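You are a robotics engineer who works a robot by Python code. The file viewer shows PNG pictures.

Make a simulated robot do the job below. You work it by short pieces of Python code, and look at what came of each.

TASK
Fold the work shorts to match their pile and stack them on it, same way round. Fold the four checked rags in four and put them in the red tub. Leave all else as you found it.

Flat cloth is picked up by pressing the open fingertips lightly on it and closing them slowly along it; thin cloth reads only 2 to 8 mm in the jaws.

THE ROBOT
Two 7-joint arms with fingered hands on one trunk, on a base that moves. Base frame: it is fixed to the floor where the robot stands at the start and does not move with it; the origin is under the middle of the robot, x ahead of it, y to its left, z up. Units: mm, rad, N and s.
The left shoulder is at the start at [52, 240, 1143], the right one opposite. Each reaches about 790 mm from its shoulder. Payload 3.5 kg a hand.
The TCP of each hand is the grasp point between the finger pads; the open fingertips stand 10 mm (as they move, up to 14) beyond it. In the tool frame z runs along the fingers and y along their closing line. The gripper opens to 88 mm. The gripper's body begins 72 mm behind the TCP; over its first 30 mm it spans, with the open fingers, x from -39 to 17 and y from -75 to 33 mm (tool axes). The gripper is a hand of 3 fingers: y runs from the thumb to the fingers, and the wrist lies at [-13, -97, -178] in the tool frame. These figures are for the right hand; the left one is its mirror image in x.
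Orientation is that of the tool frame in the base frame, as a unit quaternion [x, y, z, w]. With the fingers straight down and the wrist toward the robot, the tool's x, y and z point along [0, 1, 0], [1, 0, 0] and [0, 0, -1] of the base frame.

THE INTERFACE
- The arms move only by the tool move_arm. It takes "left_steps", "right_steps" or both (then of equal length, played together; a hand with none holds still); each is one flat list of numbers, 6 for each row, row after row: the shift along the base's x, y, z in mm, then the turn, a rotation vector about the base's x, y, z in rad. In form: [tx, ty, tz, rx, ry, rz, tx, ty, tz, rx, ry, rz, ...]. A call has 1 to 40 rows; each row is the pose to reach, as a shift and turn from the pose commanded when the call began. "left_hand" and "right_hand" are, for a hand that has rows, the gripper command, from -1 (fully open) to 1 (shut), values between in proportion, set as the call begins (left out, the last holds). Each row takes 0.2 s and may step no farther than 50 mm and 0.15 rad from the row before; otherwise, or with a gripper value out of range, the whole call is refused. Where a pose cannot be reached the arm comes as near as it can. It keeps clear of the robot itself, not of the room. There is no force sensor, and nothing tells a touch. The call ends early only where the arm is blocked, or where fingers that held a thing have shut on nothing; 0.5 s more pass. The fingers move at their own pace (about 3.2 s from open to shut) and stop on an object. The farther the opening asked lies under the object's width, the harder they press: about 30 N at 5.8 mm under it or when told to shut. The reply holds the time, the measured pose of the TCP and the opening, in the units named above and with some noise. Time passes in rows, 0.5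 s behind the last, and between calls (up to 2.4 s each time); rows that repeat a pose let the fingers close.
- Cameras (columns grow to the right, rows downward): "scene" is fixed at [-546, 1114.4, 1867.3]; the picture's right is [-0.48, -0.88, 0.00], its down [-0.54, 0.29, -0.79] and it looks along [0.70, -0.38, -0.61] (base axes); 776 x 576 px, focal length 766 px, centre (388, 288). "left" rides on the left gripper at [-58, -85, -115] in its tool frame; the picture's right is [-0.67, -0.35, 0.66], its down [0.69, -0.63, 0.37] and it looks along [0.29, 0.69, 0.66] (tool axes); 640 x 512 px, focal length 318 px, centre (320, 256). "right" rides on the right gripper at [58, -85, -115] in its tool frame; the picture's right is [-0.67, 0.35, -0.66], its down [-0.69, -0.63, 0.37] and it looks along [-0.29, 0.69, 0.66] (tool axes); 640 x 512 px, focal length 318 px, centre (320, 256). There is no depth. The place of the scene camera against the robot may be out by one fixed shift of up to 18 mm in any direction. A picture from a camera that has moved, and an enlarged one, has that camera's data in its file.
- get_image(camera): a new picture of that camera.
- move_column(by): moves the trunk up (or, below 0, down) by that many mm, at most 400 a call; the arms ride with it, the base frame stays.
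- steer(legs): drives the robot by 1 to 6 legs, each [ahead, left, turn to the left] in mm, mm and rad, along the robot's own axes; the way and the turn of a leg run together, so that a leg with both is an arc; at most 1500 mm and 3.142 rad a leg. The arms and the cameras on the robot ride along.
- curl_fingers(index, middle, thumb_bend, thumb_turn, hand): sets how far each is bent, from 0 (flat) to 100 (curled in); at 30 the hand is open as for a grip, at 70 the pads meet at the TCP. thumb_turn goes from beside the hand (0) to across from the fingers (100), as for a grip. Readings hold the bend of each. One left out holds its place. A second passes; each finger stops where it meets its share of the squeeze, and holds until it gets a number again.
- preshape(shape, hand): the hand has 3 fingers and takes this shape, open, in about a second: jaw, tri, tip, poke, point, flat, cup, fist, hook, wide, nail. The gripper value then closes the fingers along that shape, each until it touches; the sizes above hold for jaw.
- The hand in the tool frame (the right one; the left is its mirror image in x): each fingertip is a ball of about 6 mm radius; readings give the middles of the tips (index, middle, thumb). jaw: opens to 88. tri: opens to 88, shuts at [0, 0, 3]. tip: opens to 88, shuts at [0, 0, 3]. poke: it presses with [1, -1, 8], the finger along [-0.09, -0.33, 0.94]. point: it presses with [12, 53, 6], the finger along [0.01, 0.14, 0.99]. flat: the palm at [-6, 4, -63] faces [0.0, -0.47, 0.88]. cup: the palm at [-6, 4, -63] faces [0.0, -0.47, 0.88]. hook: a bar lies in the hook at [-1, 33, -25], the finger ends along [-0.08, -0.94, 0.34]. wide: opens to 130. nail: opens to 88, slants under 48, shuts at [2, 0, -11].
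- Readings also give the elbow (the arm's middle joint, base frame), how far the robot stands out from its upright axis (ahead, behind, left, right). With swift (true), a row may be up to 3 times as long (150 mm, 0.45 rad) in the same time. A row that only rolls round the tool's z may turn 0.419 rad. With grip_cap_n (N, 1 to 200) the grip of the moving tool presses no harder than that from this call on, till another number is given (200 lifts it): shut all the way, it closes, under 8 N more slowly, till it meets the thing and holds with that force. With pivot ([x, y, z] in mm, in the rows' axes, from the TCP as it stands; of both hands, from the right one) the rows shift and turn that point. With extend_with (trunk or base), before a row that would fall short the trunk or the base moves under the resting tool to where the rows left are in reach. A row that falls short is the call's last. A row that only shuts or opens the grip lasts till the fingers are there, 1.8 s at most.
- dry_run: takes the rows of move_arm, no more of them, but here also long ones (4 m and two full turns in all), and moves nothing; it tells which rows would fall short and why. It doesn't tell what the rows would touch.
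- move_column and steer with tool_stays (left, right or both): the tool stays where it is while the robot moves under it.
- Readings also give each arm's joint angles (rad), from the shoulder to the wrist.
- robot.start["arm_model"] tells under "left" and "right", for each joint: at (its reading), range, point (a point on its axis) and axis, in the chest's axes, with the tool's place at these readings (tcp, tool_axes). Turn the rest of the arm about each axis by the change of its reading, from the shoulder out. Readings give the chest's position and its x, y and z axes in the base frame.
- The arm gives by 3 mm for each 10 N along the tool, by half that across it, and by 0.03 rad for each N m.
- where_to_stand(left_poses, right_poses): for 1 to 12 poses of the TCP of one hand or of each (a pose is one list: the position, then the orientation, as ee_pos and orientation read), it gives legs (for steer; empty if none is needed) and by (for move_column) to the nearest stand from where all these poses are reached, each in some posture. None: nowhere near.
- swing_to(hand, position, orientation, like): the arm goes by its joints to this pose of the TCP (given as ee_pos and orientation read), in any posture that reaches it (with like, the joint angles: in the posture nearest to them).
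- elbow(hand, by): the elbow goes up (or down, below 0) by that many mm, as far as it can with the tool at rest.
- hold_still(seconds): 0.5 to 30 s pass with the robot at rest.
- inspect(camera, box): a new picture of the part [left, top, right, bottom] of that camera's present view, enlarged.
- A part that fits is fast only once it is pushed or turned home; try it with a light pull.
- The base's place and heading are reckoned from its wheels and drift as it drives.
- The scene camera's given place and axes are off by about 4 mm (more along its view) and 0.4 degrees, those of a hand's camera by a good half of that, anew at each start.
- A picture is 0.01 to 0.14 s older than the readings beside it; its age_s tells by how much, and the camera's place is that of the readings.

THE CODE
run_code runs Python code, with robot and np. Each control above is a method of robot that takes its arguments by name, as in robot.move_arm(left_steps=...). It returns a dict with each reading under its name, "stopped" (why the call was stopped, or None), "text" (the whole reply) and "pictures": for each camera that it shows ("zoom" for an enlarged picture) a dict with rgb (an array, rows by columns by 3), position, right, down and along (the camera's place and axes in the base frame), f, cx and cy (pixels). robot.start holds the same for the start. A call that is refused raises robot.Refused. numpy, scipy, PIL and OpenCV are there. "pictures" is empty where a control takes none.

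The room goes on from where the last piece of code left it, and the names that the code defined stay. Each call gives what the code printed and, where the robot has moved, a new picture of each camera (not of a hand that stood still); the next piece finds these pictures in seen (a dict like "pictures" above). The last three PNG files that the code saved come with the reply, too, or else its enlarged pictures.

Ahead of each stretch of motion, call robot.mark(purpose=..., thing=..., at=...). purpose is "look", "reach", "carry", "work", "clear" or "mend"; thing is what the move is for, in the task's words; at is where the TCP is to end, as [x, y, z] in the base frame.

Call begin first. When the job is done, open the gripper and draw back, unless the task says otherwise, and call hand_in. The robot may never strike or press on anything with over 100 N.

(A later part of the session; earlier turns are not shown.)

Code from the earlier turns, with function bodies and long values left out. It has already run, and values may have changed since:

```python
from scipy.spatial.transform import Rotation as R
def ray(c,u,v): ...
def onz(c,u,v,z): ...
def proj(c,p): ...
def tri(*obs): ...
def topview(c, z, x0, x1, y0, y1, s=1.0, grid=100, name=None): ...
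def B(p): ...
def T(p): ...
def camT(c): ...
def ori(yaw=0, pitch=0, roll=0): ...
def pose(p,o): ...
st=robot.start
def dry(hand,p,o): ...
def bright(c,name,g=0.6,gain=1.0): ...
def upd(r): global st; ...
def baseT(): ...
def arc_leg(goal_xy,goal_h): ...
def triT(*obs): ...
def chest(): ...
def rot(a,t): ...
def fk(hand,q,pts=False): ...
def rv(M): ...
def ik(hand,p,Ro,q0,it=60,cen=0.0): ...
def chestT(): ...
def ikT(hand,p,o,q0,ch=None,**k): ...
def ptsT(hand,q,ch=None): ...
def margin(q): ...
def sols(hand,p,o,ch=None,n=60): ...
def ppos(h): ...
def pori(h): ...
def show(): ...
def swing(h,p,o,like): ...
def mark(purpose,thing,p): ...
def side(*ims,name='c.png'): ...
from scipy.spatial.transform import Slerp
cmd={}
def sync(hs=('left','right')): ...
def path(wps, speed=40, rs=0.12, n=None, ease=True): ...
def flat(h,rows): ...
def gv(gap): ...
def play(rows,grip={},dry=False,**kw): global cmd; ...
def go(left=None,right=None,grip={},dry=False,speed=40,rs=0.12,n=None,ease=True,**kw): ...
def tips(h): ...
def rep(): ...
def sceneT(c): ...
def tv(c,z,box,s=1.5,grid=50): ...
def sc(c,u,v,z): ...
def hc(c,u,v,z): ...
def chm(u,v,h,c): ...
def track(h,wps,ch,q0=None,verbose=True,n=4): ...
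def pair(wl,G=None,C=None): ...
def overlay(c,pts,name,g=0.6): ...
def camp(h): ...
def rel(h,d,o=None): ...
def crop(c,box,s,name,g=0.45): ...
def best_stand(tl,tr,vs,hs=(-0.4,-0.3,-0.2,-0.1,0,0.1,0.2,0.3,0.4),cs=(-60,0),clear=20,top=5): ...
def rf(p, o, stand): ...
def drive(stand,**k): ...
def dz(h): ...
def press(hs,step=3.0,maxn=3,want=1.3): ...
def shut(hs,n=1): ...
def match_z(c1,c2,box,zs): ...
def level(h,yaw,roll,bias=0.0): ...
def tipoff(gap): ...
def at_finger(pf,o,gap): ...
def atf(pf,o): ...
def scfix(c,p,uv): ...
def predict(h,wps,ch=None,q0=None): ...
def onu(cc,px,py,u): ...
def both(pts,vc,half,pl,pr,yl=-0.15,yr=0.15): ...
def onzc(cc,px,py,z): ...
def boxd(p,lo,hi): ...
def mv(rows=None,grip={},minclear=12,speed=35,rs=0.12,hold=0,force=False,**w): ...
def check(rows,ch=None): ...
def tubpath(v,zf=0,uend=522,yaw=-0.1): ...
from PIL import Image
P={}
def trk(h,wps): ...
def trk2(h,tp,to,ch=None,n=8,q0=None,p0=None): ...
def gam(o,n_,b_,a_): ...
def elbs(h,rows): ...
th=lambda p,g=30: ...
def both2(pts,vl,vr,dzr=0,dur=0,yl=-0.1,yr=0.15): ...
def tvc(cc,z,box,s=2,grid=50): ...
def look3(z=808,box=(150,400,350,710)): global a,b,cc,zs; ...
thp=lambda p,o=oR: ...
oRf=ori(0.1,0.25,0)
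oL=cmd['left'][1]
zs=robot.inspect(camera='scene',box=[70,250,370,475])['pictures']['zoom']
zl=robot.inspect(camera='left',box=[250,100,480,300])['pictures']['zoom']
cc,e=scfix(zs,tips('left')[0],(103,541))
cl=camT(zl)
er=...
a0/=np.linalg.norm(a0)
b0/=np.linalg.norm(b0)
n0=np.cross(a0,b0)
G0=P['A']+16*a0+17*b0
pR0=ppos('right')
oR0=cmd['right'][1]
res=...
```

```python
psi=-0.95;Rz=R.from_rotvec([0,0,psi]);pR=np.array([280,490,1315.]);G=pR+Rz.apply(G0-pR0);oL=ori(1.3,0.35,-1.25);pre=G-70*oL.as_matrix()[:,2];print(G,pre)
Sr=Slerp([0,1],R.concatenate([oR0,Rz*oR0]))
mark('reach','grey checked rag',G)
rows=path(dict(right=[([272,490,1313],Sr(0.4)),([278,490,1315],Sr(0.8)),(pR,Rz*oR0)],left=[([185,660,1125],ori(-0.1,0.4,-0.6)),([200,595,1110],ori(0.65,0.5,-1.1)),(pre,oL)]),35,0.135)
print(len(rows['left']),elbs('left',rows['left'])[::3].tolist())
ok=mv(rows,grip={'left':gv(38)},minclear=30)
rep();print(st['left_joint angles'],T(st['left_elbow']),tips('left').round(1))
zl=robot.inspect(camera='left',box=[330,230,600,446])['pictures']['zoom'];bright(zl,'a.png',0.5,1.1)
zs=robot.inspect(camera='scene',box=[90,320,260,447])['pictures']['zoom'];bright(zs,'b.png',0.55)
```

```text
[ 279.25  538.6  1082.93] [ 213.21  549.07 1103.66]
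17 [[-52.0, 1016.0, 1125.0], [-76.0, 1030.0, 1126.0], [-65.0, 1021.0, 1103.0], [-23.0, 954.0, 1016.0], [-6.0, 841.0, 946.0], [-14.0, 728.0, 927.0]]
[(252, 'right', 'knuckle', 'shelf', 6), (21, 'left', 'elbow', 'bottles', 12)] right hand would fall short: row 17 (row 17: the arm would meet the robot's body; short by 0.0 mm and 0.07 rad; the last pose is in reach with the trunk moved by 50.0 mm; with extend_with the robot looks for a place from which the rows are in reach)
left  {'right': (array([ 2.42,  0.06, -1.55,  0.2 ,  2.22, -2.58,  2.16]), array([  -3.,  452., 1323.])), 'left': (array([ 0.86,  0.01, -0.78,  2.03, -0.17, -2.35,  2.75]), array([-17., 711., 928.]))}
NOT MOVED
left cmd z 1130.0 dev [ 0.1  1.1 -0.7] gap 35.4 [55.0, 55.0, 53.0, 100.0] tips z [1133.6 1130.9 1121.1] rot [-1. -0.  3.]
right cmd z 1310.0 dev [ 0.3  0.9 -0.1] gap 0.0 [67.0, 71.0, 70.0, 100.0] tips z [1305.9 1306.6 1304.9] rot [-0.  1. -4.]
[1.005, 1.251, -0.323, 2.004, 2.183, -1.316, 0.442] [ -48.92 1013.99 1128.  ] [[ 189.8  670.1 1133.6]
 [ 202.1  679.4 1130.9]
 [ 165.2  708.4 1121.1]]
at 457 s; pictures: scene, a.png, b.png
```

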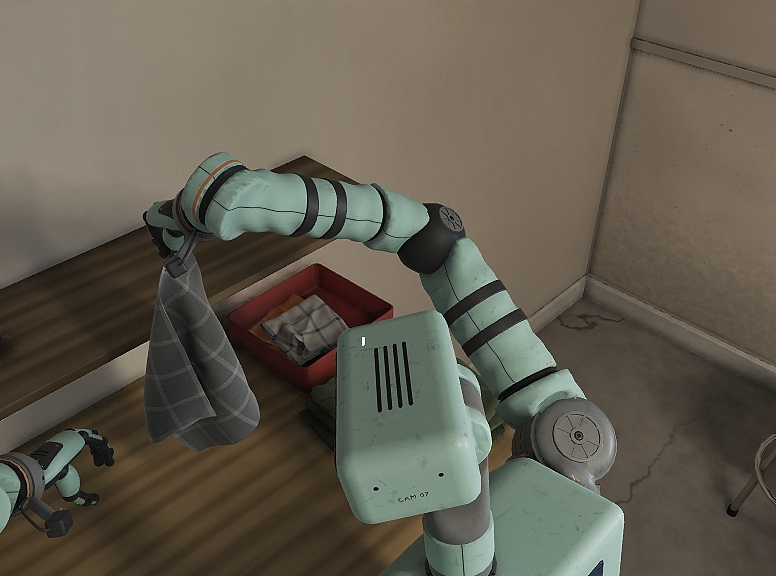

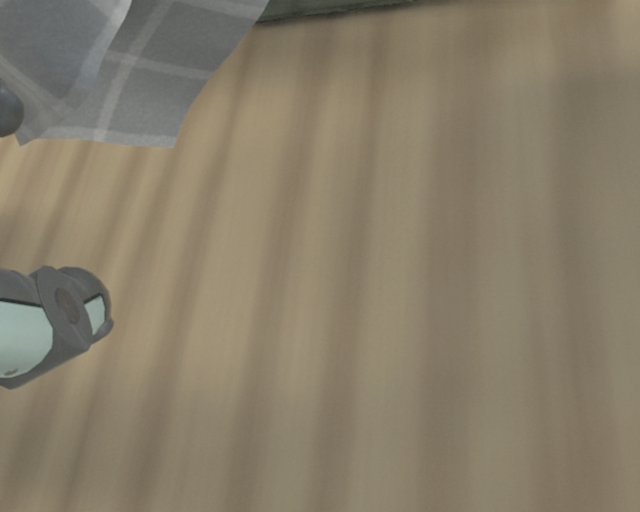

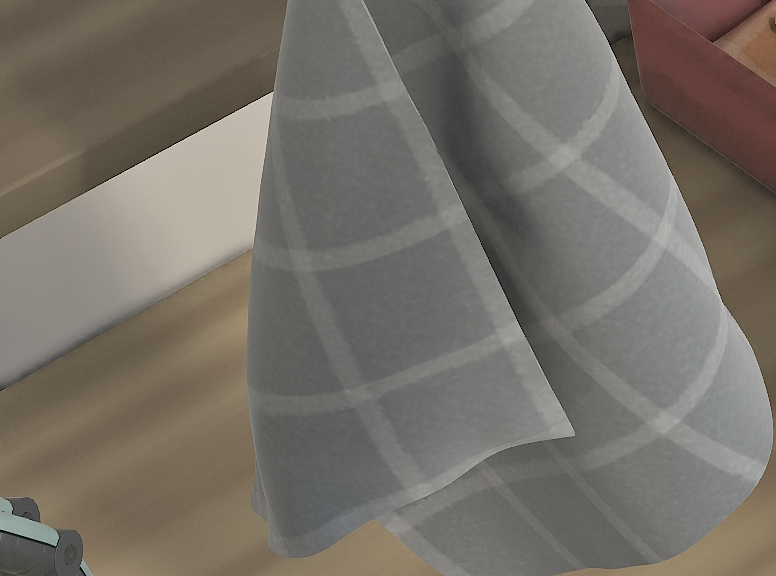

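```python
psi=-0.85;Rz=R.from_rotvec([0,0,psi]);pR=np.array([272,475,1318.]);G=pR+Rz.apply(G0-pR0);oL=ori(1.35,0.35,-1.25);pre=G-68*oL.as_matrix()[:,2];print(G,pre)
Sr=Slerp([0,1],R.concatenate([oR0,Rz*oR0]))
mark('reach','grey checked rag',G)
rows=path(dict(right=[([268,484,1314],Sr(0.45)),([271,478,1317],Sr(0.85)),(pR,Rz*oR0)],left=[([180,635,1140],ori(-0.1,0.3,-0.5)),([195,570,1130],ori(0.65,0.4,-1.0)),(pre,oL)]),35,0.135)
print(len(rows['left']),elbs('left',rows['left'])[::3].tolist())
ok=mv(rows,grip={'left':gv(38)},minclear=30)
rep();print(st['left_joint angles'],T(st['left_elbow']),tips('left').round(1))
zl=robot.inspect(camera='left',box=[330,230,600,446])['pictures']['zoom'];bright(zl,'a.png',0.5,1.1)
zs=robot.inspect(camera='scene',box=[100,310,270,437])['pictures']['zoom'];bright(zs,'b.png',0.55)
```

```text
[ 266.4   523.28 1085.93] [ 201.82  530.24 1106.07]
18 [[-49.0, 1014.0, 1128.0], [-52.0, 1018.0, 1148.0], [-26.0, 1000.0, 1156.0], [20.0, 953.0, 1122.0], [53.0, 858.0, 1046.0], [21.0, 741.0, 963.0]]
left cmd z 1106.1 dev [-0.1  0.6 -0.6] gap 38.1 [53.0, 53.0, 52.0, 100.0] tips z [1117.7 1103.9 1095.5] rot [-2.  1.  3.]
right cmd z 1318.0 dev [ 1.3  0.2 -0.2] gap 0.0 [67.0, 71.0, 70.0, 100.0] tips z [1313.8 1314.6 1312.7] rot [-4. -1. -1.]
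[0.946, -0.028, -0.846, 1.963, -0.009, -2.62, 2.978] [ -6.47 694.02 944.  ] [[ 210.3  551.  1117.7]
 [ 208.1  557.5 1103.9]
 [ 198.3  506.2 1095.5]]
at 462 s; pictures: scene, right, left, a.png, b.png
```

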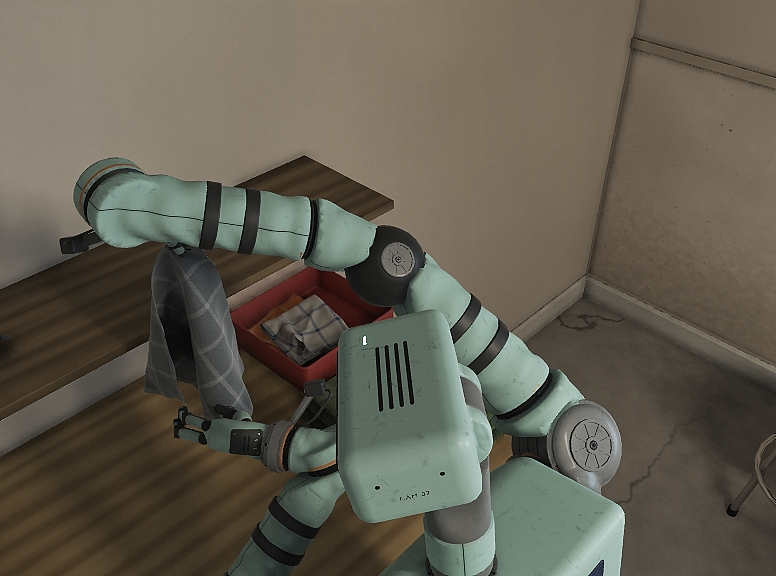

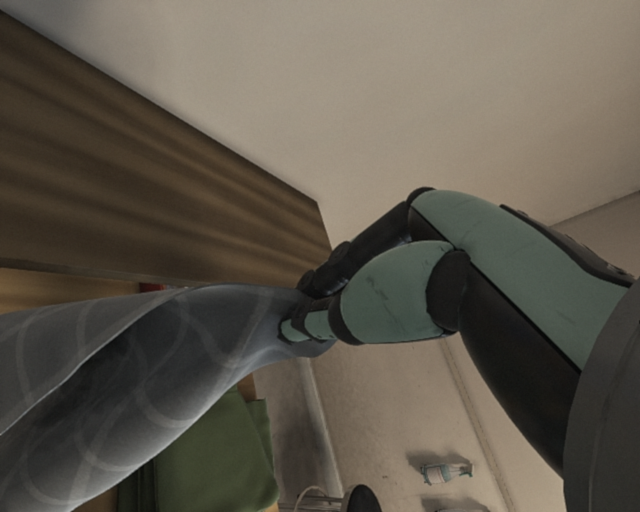

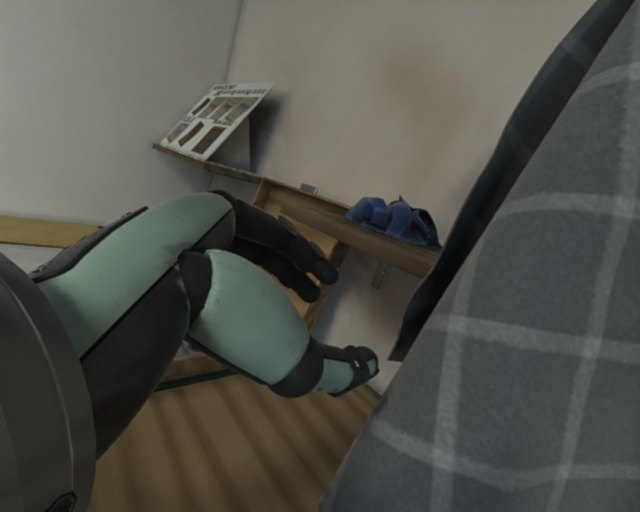

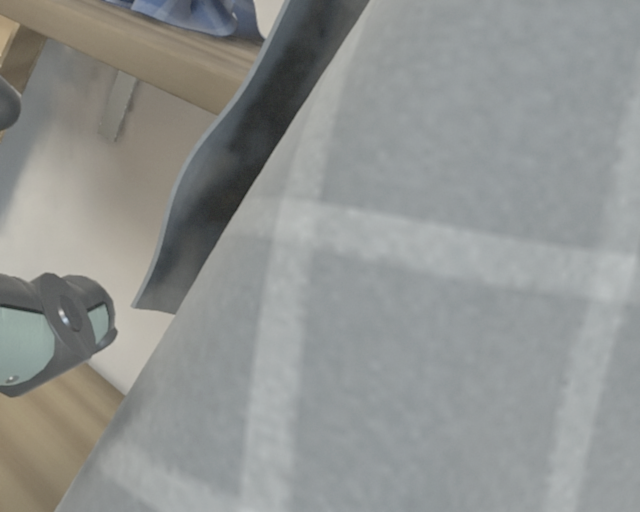

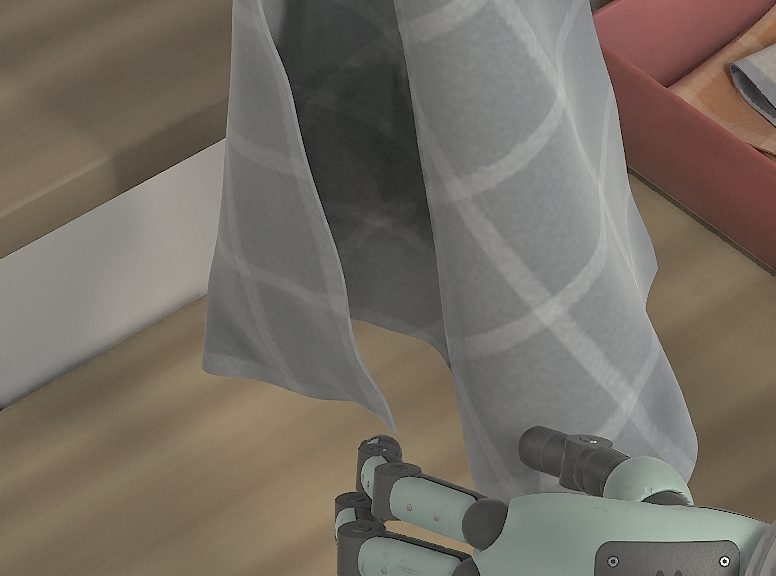

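```python
cc,e=scfix(zs,tips('left')[2],(540,448));print(e);cl=camT(zl)
P['A'],er=tri((cc,398,435),(cl,133,307));print(P['A'],er)
for q_ in[(175,185),(195,145),(215,122)]:print(q_,tri((cc,347,305),(cl,*q_)))
z=P['A'][2]
print('m6',[onz(cc,290,390,z+d).round(1) for d in(-12,-5,2)],'b1',[onz(cc,360,402,z+d).round(1) for d in(-5,0,5)],'bulge',[onz(cc,455,370,z+d).round(1) for d in(-20,0,20)])
```

```text
[ 2.91 -7.41  5.94]
[ 254.5  524.2 1074.6] [1.4, 1.4]
(175, 185) (array([ 269.3,  526.5, 1111.1]), [6.9, 6.9])
(195, 145) (array([ 265.7,  526.9, 1120.2]), [2.3, 2.3])
(215, 122) (array([ 264.5,  526.2, 1125.4]), [1.1, 1.1])
m6 [array([ 305.6,  533.9, 1062.6]), array([ 298.7,  536.7, 1069.6]), array([ 291.9,  539.5, 1076.6])] b1 [array([ 278.3,  523.7, 1069.6]), array([ 273.6,  525.8, 1074.6]), array([ 268.8,  527.9, 1079.6])] bulge [array([ 283.2,  487.2, 1054.6]), array([ 264.3,  496.3, 1074.6]), array([ 245.4,  505.4, 1094.6])]
at 462 s; pictures: none, as the robot has not moved
```

```python
oL2=ori(1.42,0.45,-1.32)
ok=mv(left=[([240,529,1095],oL2),([273,527,1089],oL2)],grip={'left':gv(30)},speed=18)
rep();print(tips('left').round(1))
zl=robot.inspect(camera='left',box=[270,230,490,406])['pictures']['zoom'];bright(zl,'a.png',0.5,1.1)
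zs=robot.inspect(camera='scene',box=[120,340,240,430])['pictures']['zoom'];bright(zs,'b.png',0.55)
```

```text
left cmd z 1089.0 dev [0.3 1.2 0. ] gap 30.0 [56.0, 56.0, 55.0, 100.0] tips z [1102.3 1088.8 1079.4] rot [-4.  5.  1.]
right cmd z 1318.0 dev [ 1.5  0.3 -0.2] gap 0.0 [67.0, 71.0, 70.0, 100.0] tips z [1313.8 1314.6 1312.7] rot [-4. -1. -1.]
[[ 279.7  543.4 1102.3]
 [ 277.4  551.2 1088.8]
 [ 272.2  509.5 1079.4]]
at 465 s; pictures: scene, left, a.png, b.png
```

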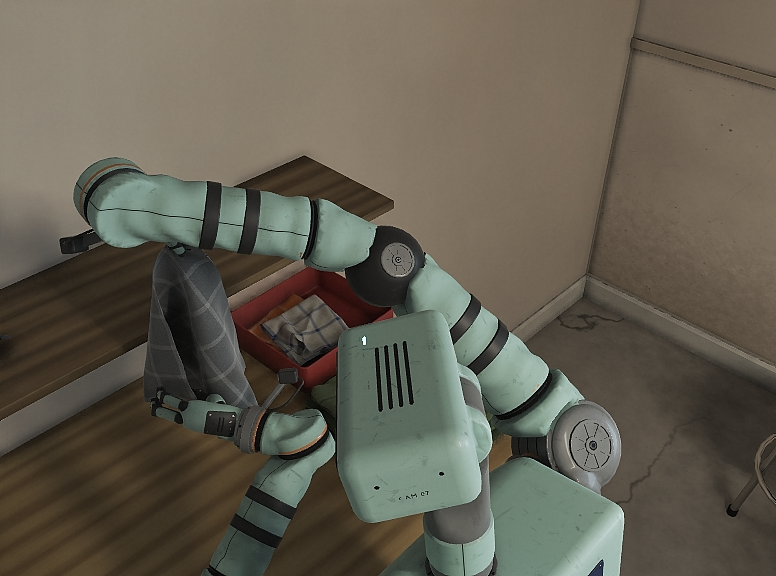

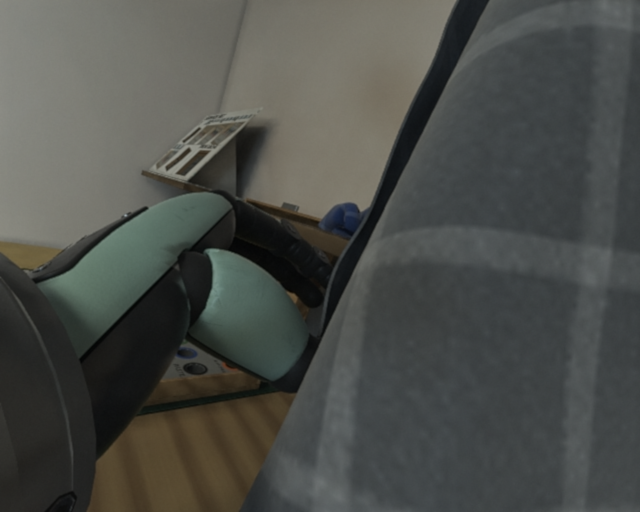

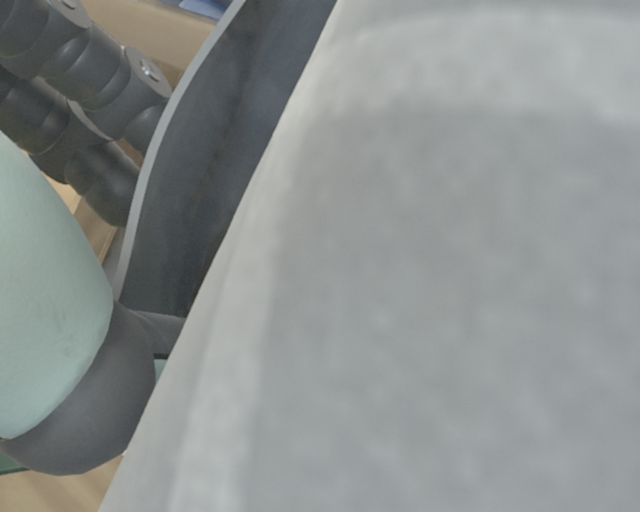

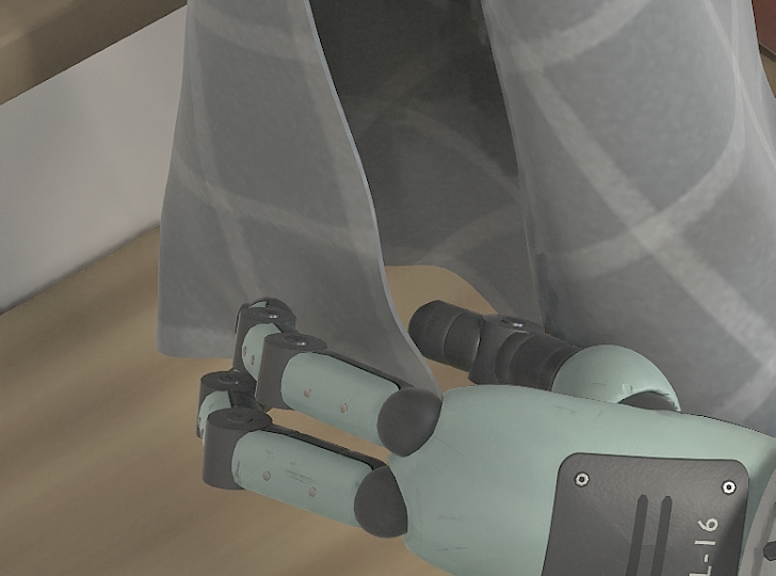

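```python
shut(['left']);print(st['left_fingertips'])
mark('work','grey checked rag',[200,650,1190])
oLf=ori(-0.1,0.2,0);oRf=ori(0.1,0.2,0);Sr=Slerp([0,1],R.concatenate([cmd['right'][1],oRf]))
rows=path(dict(right=[([255,450,1290],Sr(0.4)),([222,418,1235],Sr(0.8)),([200,406,1190],oRf)],left=[([262,575,1115],ori(0.6,0.6,-1.15)),([230,630,1140],ori(-0.1,0.5,-0.65)),([200,650,1190],oLf)]),35,0.13)
print([round(np.linalg.norm(a[0]-b[0])) for a,b in zip(rows['left'],rows['right'])]);print(elbs('left',rows['left'])[::3].tolist())
f=np.array(st['left_fingertips'])
if f[2,1]<0: ok=mv(rows,minclear=30)
rep();print(st['left_fingertips'],st['right_fingertips'],T(st['left_elbow']),T(st['right_elbow']))
zs=robot.inspect(camera='scene',box=[40,300,340,560])['pictures']['zoom'];bright(zs,'b.png',0.6)
```

```text
[[-5.9, 1.0, 2.5], [8.9, -4.0, 1.5], [-1.1, -3.9, 1.6]]
[233, 230, 226, 222, 219, 216, 215, 216, 220, 225, 230, 233, 235, 238, 240, 242, 244, 244]
[[11.0, 718.0, 953.0], [25.0, 821.0, 975.0], [14.0, 928.0, 1043.0], [-25.0, 998.0, 1144.0], [-47.0, 1005.0, 1225.0], [-29.0, 972.0, 1276.0]]
left cmd z 1190.0 dev [0.1 0.7 0.5] gap 0.0 [69.0, 73.0, 70.0, 100.0] tips z [1187.1 1187.8 1189.7] rot [4. 0. 1.]
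right cmd z 1190.0 dev [-0.3 -0.2  0.3] gap 0.0 [68.0, 71.0, 70.0, 100.0] tips z [1187.  1185.4 1185.6] rot [-0.  5.  4.]
[[-5.9, 3.2, 4.1], [9.5, -2.6, 2.3], [0.1, -1.5, 0.5]] [[5.9, 4.1, 4.2], [-9.9, 0.8, 5.1], [0.5, -7.3, 3.3]] [ -10.46  946.29 1292.  ] [   1.8   108.92 1277.  ]
at 474 s; pictures: scene, right, left, b.png
```

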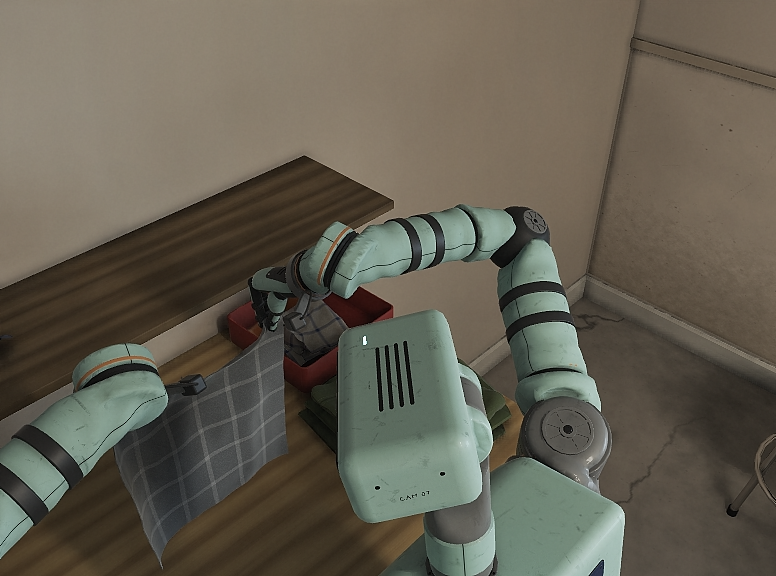

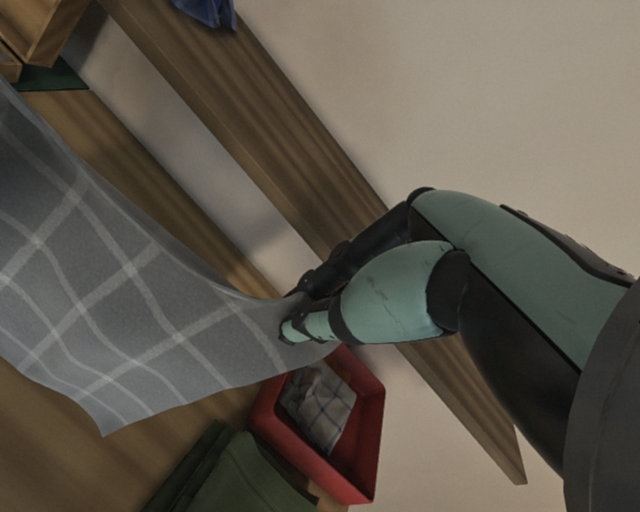

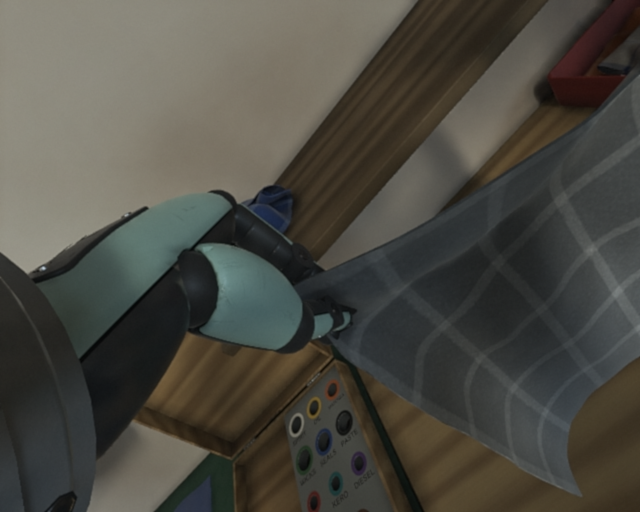

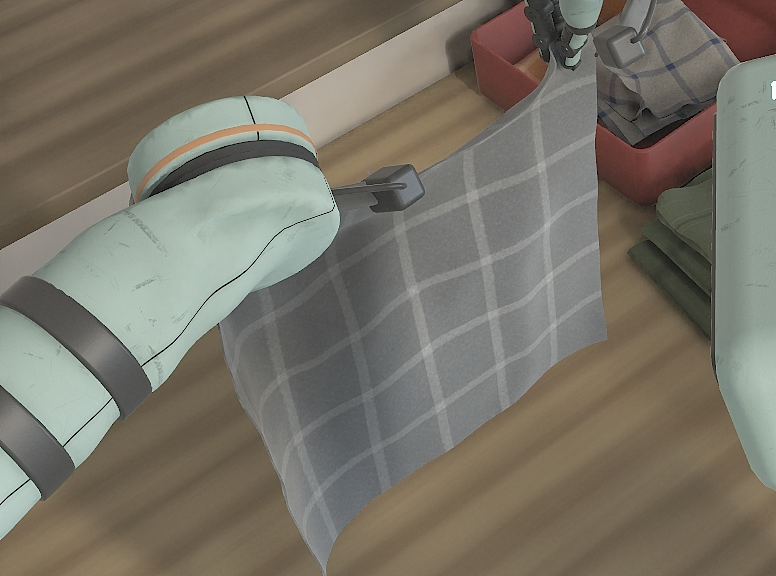

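```python
mark('work','grey checked rag',[368,528,925])
w=both2([(195,1115,0.2),(215,1070,0.2),(290,1000,0.25),(368,925,0.3)],655,401,dzr=0,yl=-0.3,yr=0.15)
ok=mv(speed=30,**w)
rep();print(st['left_fingertips'],st['right_fingertips'])
zs=robot.inspect(camera='scene',box=[40,340,355,576])['pictures']['zoom'];bright(zs,'b.png',0.6)
cc,e=scfix(zs,tips('right')[2],(447,138));print(e)
cc=sceneT(zs);cc['position']=cc['position']+[2,-9,6]
def gm(im,g=0.6):return Image.fromarray((255*(np.array(im)/255.)**g).astype('u1'))
gm(tvc(cc,804,(120,450,320,730),2)).save('a.png')
a=robot.get_image(camera='left')['pictures']['left'];b=robot.get_image(camera='right')['pictures']['right']
side(gm(tv(a,804,(120,450,500,730),2)),gm(tv(b,804,(120,450,320,550),2)),name='c.png')
```

```text
left cmd z 925.0 dev [-0.5 -0.2 -0.3] gap 0.0 [70.0, 73.0, 70.0, 100.0] tips z [921.6 921.7 924.3] rot [ 1.  5. -2.]
right cmd z 925.0 dev [-0.3 -0.  -0.6] gap 0.0 [67.0, 71.0, 70.0, 100.0] tips z [921.6 920.4 919.1] rot [0. 6. 2.]
[[-6.4, 1.9, 3.8], [9.5, -2.6, 2.3], [-0.4, 0.1, 0.4]] [[5.9, 4.1, 4.2], [-9.9, -0.2, 4.1], [0.5, -7.3, 3.3]]
[ -5.92 -14.5    1.54]
at 478 s; pictures: scene, right, left, b.png, a.png, c.png
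```

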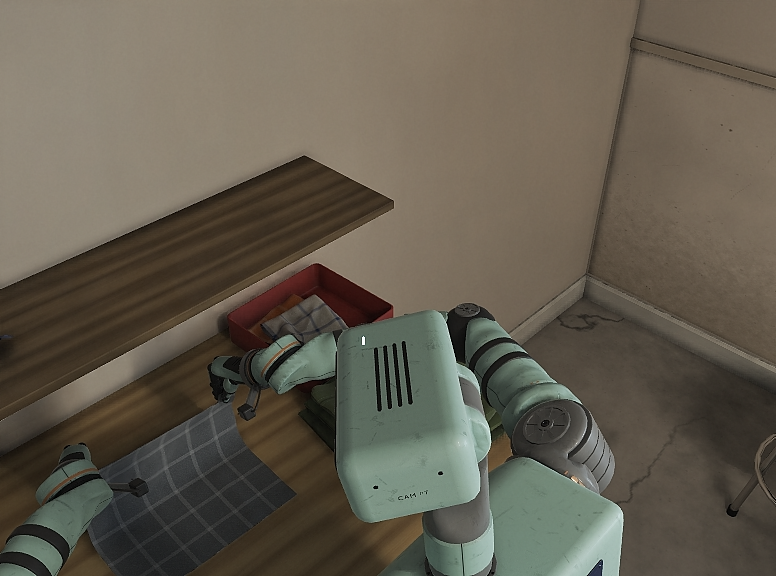

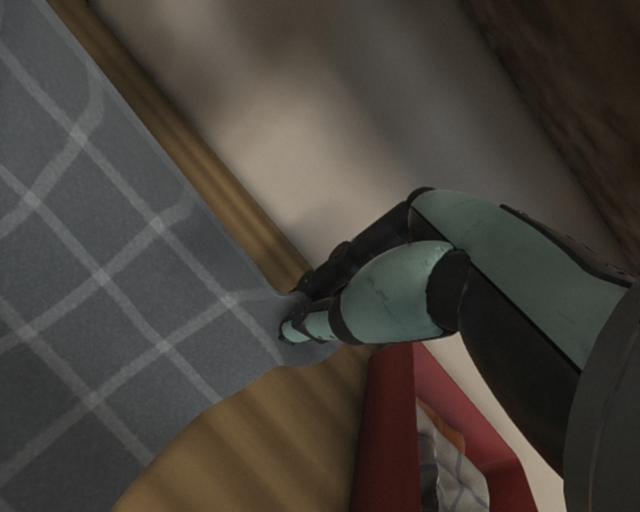

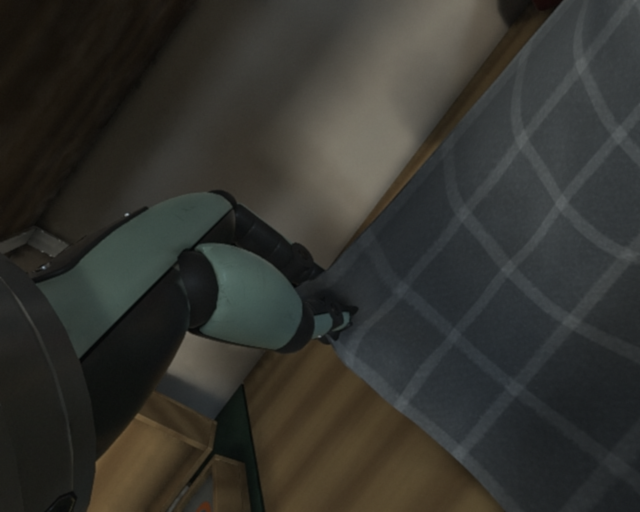

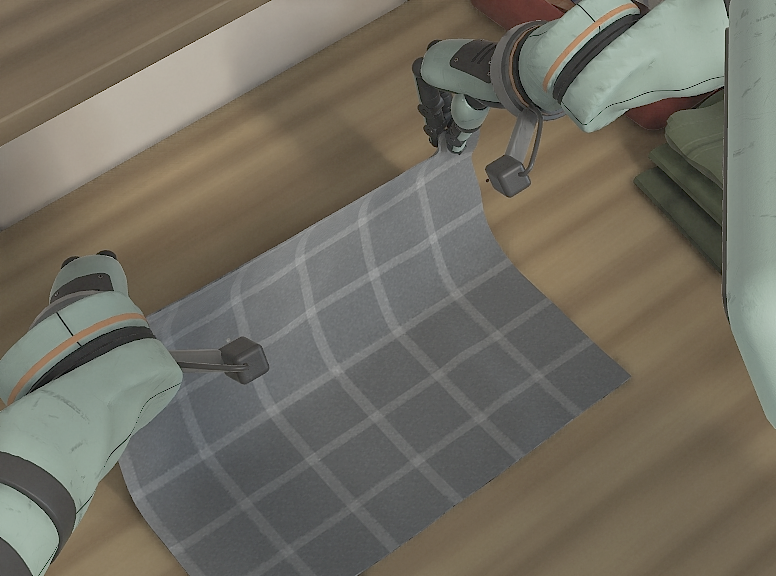

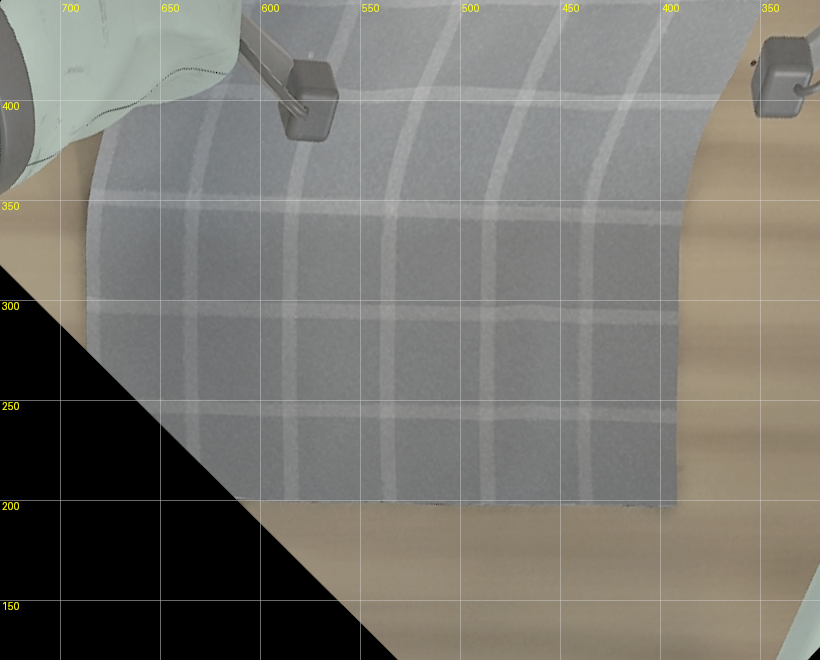

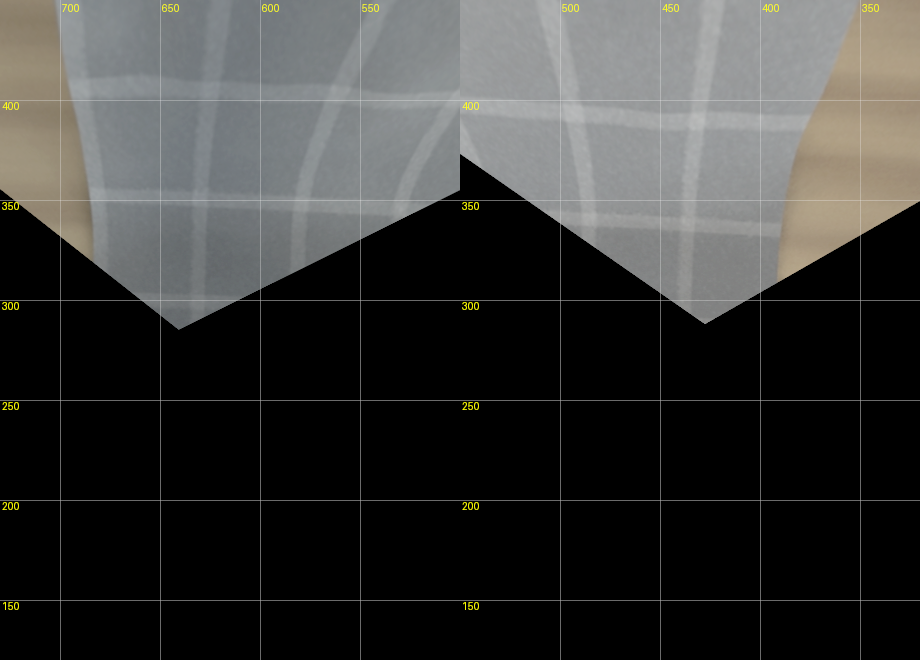

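```python
mark('work','grey checked rag',[222,539,821])
L=[(322,911,.25),(281,882,.2),(252,852,.2),(238,836,.25)]
ok=mv(left=[([u,666,z],ori(-0.2,p)) for u,z,p in L],right=[([u-9,413,z],ori(0.12,p)) for u,z,p in L],speed=22)
rep();print(st['left_fingertips'])
def look3(z=808,box=(150,400,360,720)):
    global zs,cc,a,b
    zs=robot.inspect(camera='scene',box=[60,370,340,576])['pictures']['zoom'];bright(zs,'c.png',0.6)
    cc=sceneT(zs);cc['position']=cc['position']+[0,-11,6]
    gm(tvc(cc,z,box,2.5)).save('a.png')
    a=robot.get_image(camera='left')['pictures']['left'];b=robot.get_image(camera='right')['pictures']['right']
    side(gm(tv(a,z,(box[0],box[1],510,box[3]),2.5)),gm(tv(b,z,(box[0],box[1],box[2],570),2.5)),name='b.png')
look3()
```

```text
left cmd z 836.0 dev [-0.3  0.7 -0.2] gap 0.0 [69.0, 73.0, 70.0, 100.0] tips z [832.4 833.  835.4] rot [ 3. -1. -0.]
right cmd z 836.0 dev [-0.2 -0.1 -0.1] gap 0.0 [67.0, 71.0, 70.0, 100.0] tips z [832.8 832.5 830.9] rot [-5.  1. -2.]
[[-6.9, 3.2, 4.3], [9.5, -2.6, 2.3], [-0.4, 0.1, 0.4]]
at 480 s; pictures: scene, right, left, c.png, a.png, b.png
```

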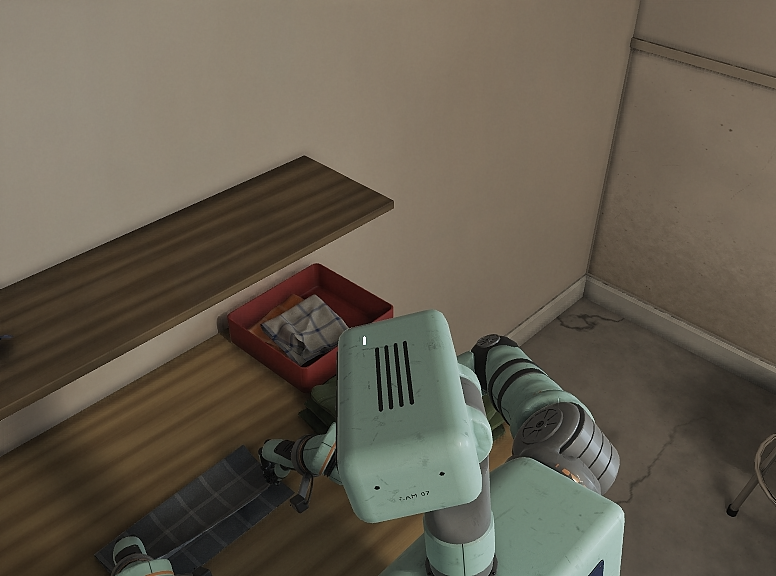

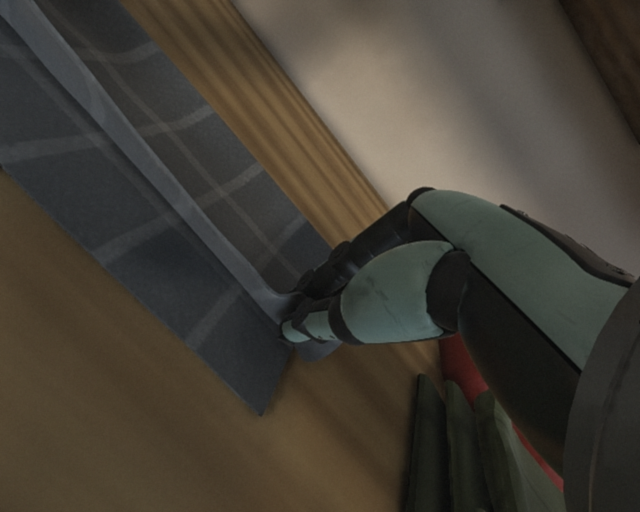

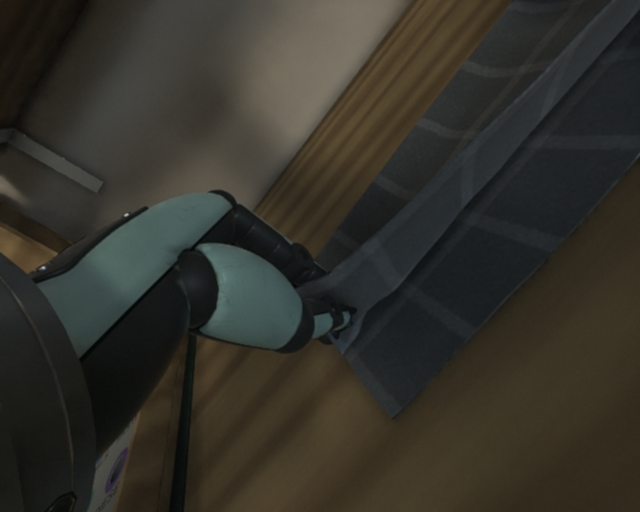

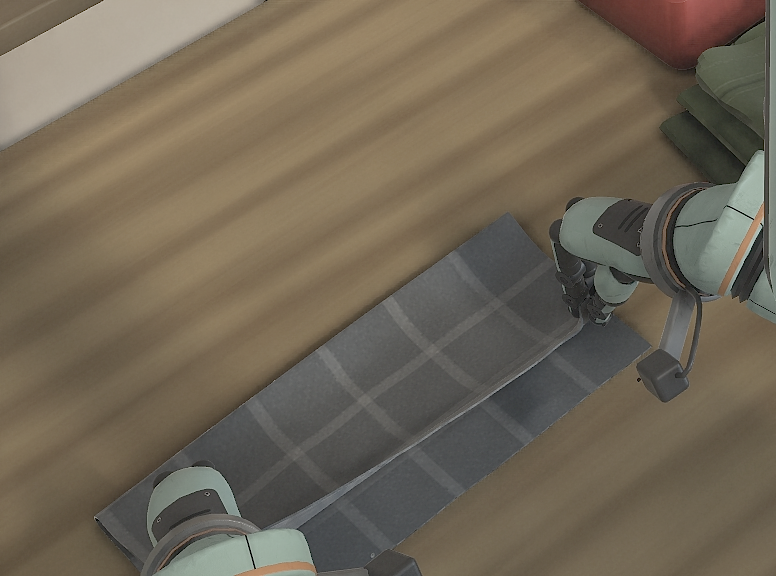

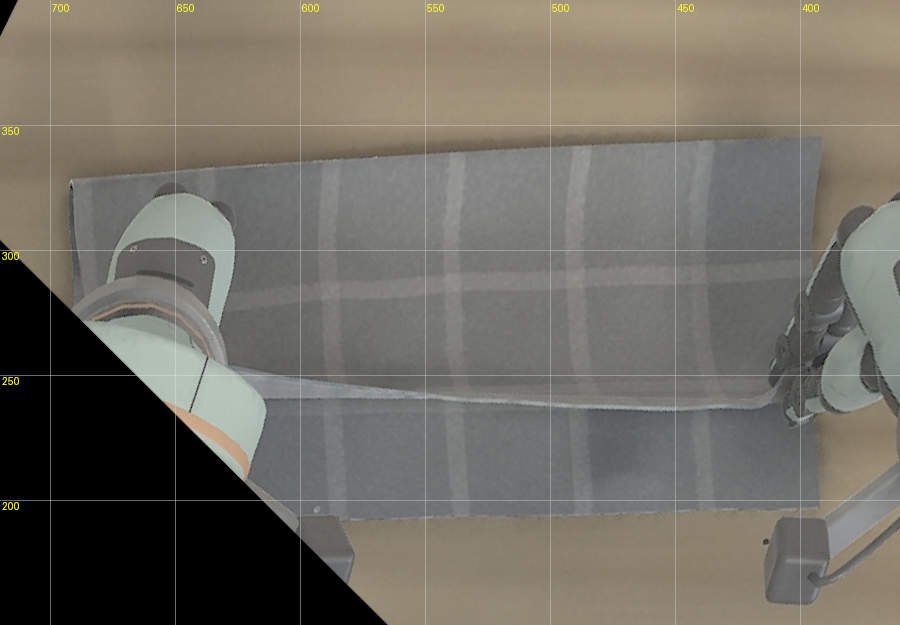

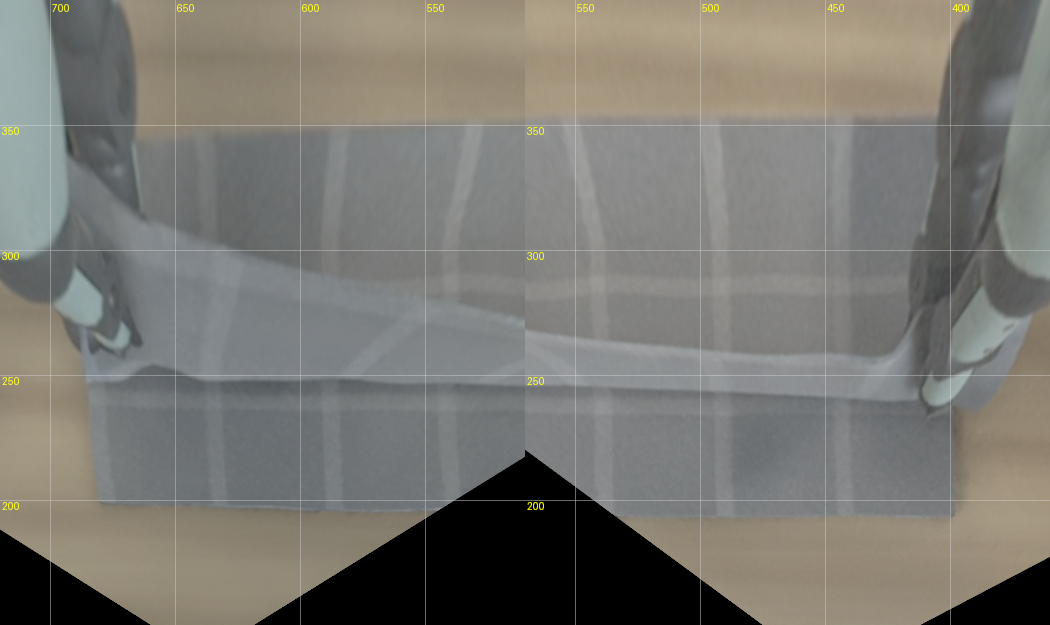

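```python
ok=mv(left=[([227,667,826],ori(-0.15,.4))],right=[([217,412,823],ori(0.1,.4))],speed=14)
mark('clear','grey checked rag',[215,420,880])
ok=mv(left=[([215,672,855],ori(-0.15,.4)),([190,700,915],ori(-0.15,.3))],right=[([208,408,850],ori(0.1,.35)),([225,430,885],ori(0.4,.2))],grip={'left':gv(34),'right':gv(40)},hold=5,speed=25)
rep();look3()
```

```text
left cmd z 915.0 dev [-0.3  0.5  0.1] gap 35.1 [55.0, 55.0, 54.0, 100.0] tips z [918.2 919.5 904.6] rot [-1. -4. -1.]
right cmd z 885.0 dev [-0.2 -0.2 -0.1] gap 40.8 [52.0, 51.0, 50.0, 100.0] tips z [887.7 886.9 876.8] rot [-2.  1. -5.]
at 485 s; pictures: scene, right, left, c.png, a.png, b.png
```

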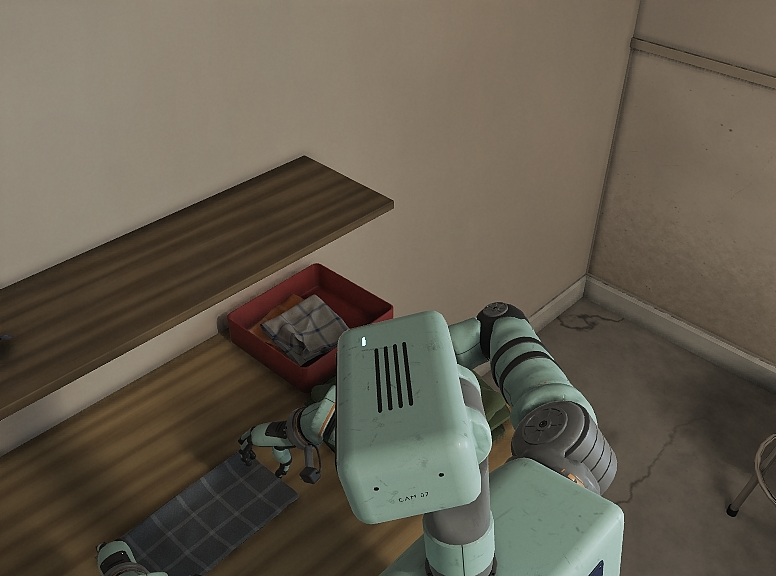

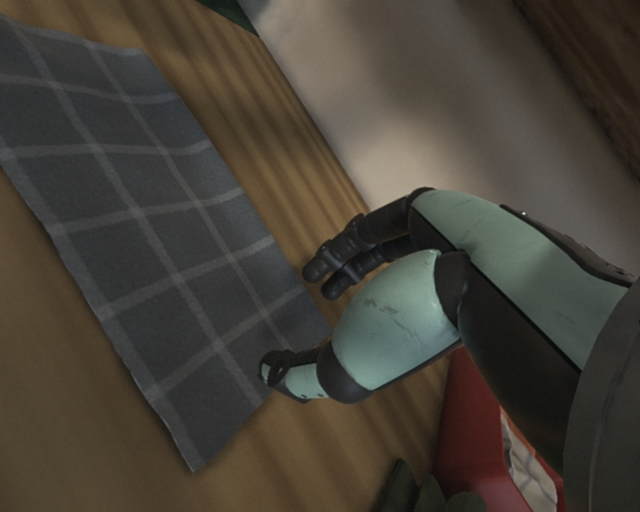

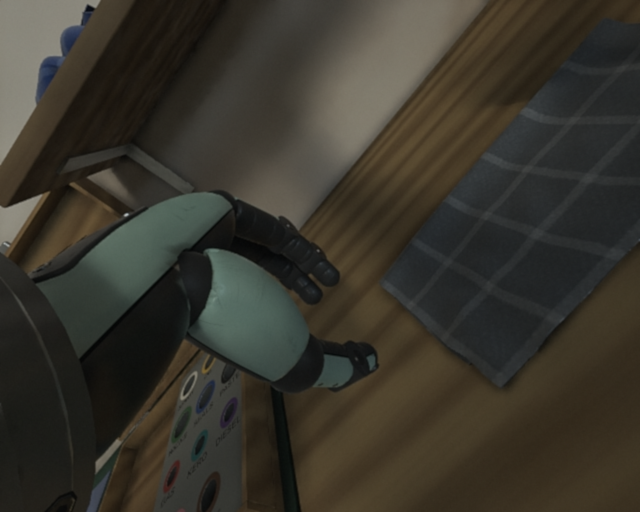

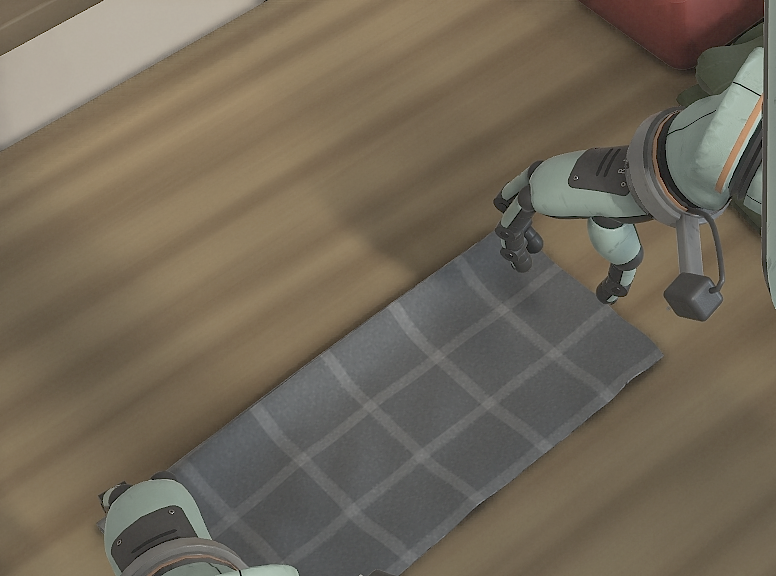

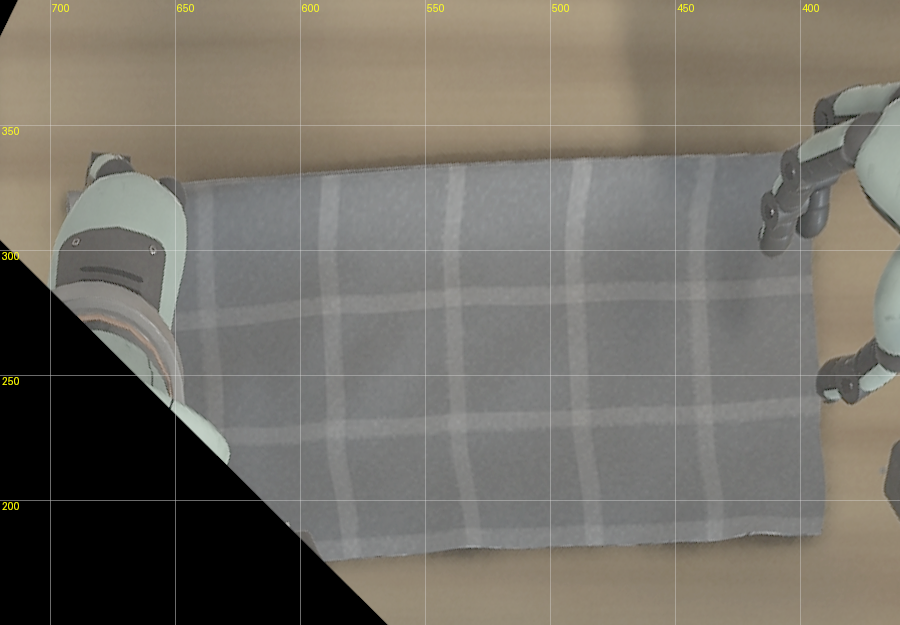

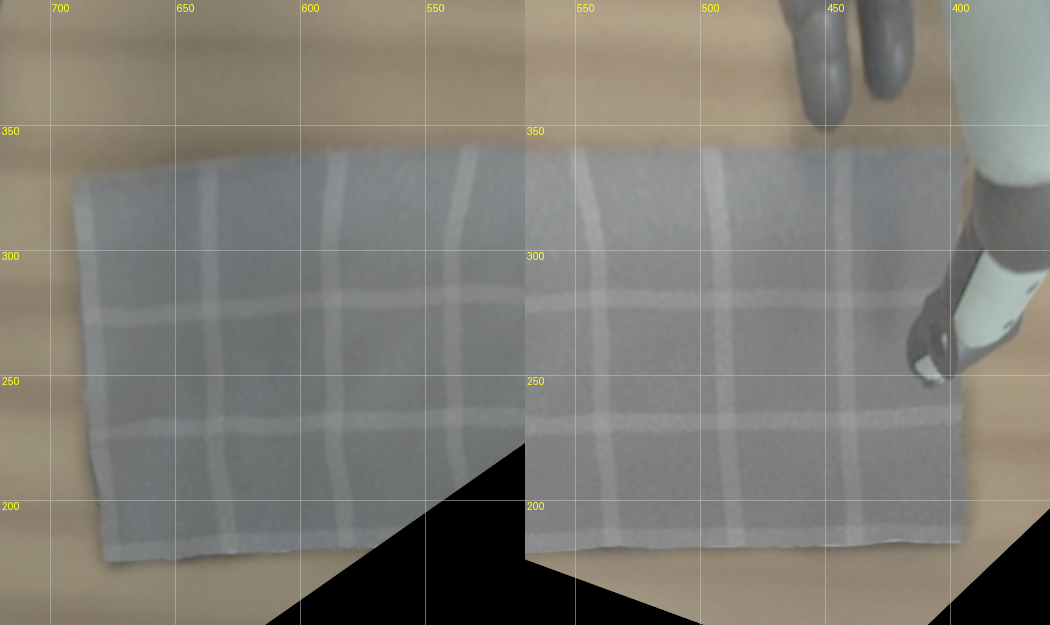

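```python
mark('reach','grey checked rag',[259,540,809.5])
o=ori(1.605,0.012)
ok=mv(left=[([235,730,975],ori(-0.2,.25)),([280,740,1015],ori(-0.25,.2)),([280,740,1015],ori(-0.25,.2))],right=[([250,500,880],ori(1.2,.06)),([259,540,845],o),([259,540,815],o)],grip={'right':gv(47)},speed=30,rs=0.13)
go(right=[([259,540,809.5],o)],n=1,ease=False)
rep();print(tips('right').round(1))
```

```text
left cmd z 1015.0 dev [0.3 1.5 0. ] gap 35.1 [55.0, 55.0, 54.0, 100.0] tips z [1015.7 1017.1 1006.8] rot [-2. -4.  1.]
right cmd z 809.5 dev [0.3 0.3 1.8] gap 45.6 [49.0, 49.0, 50.0, 100.0] tips z [809.1 808.3 808.6] rot [ 4.  2. -1.]
[[253.6 569.  809.1]
 [269.1 569.3 808.3]
 [260.5 510.3 808.6]]
at 488 s; pictures: scene, right, left
```

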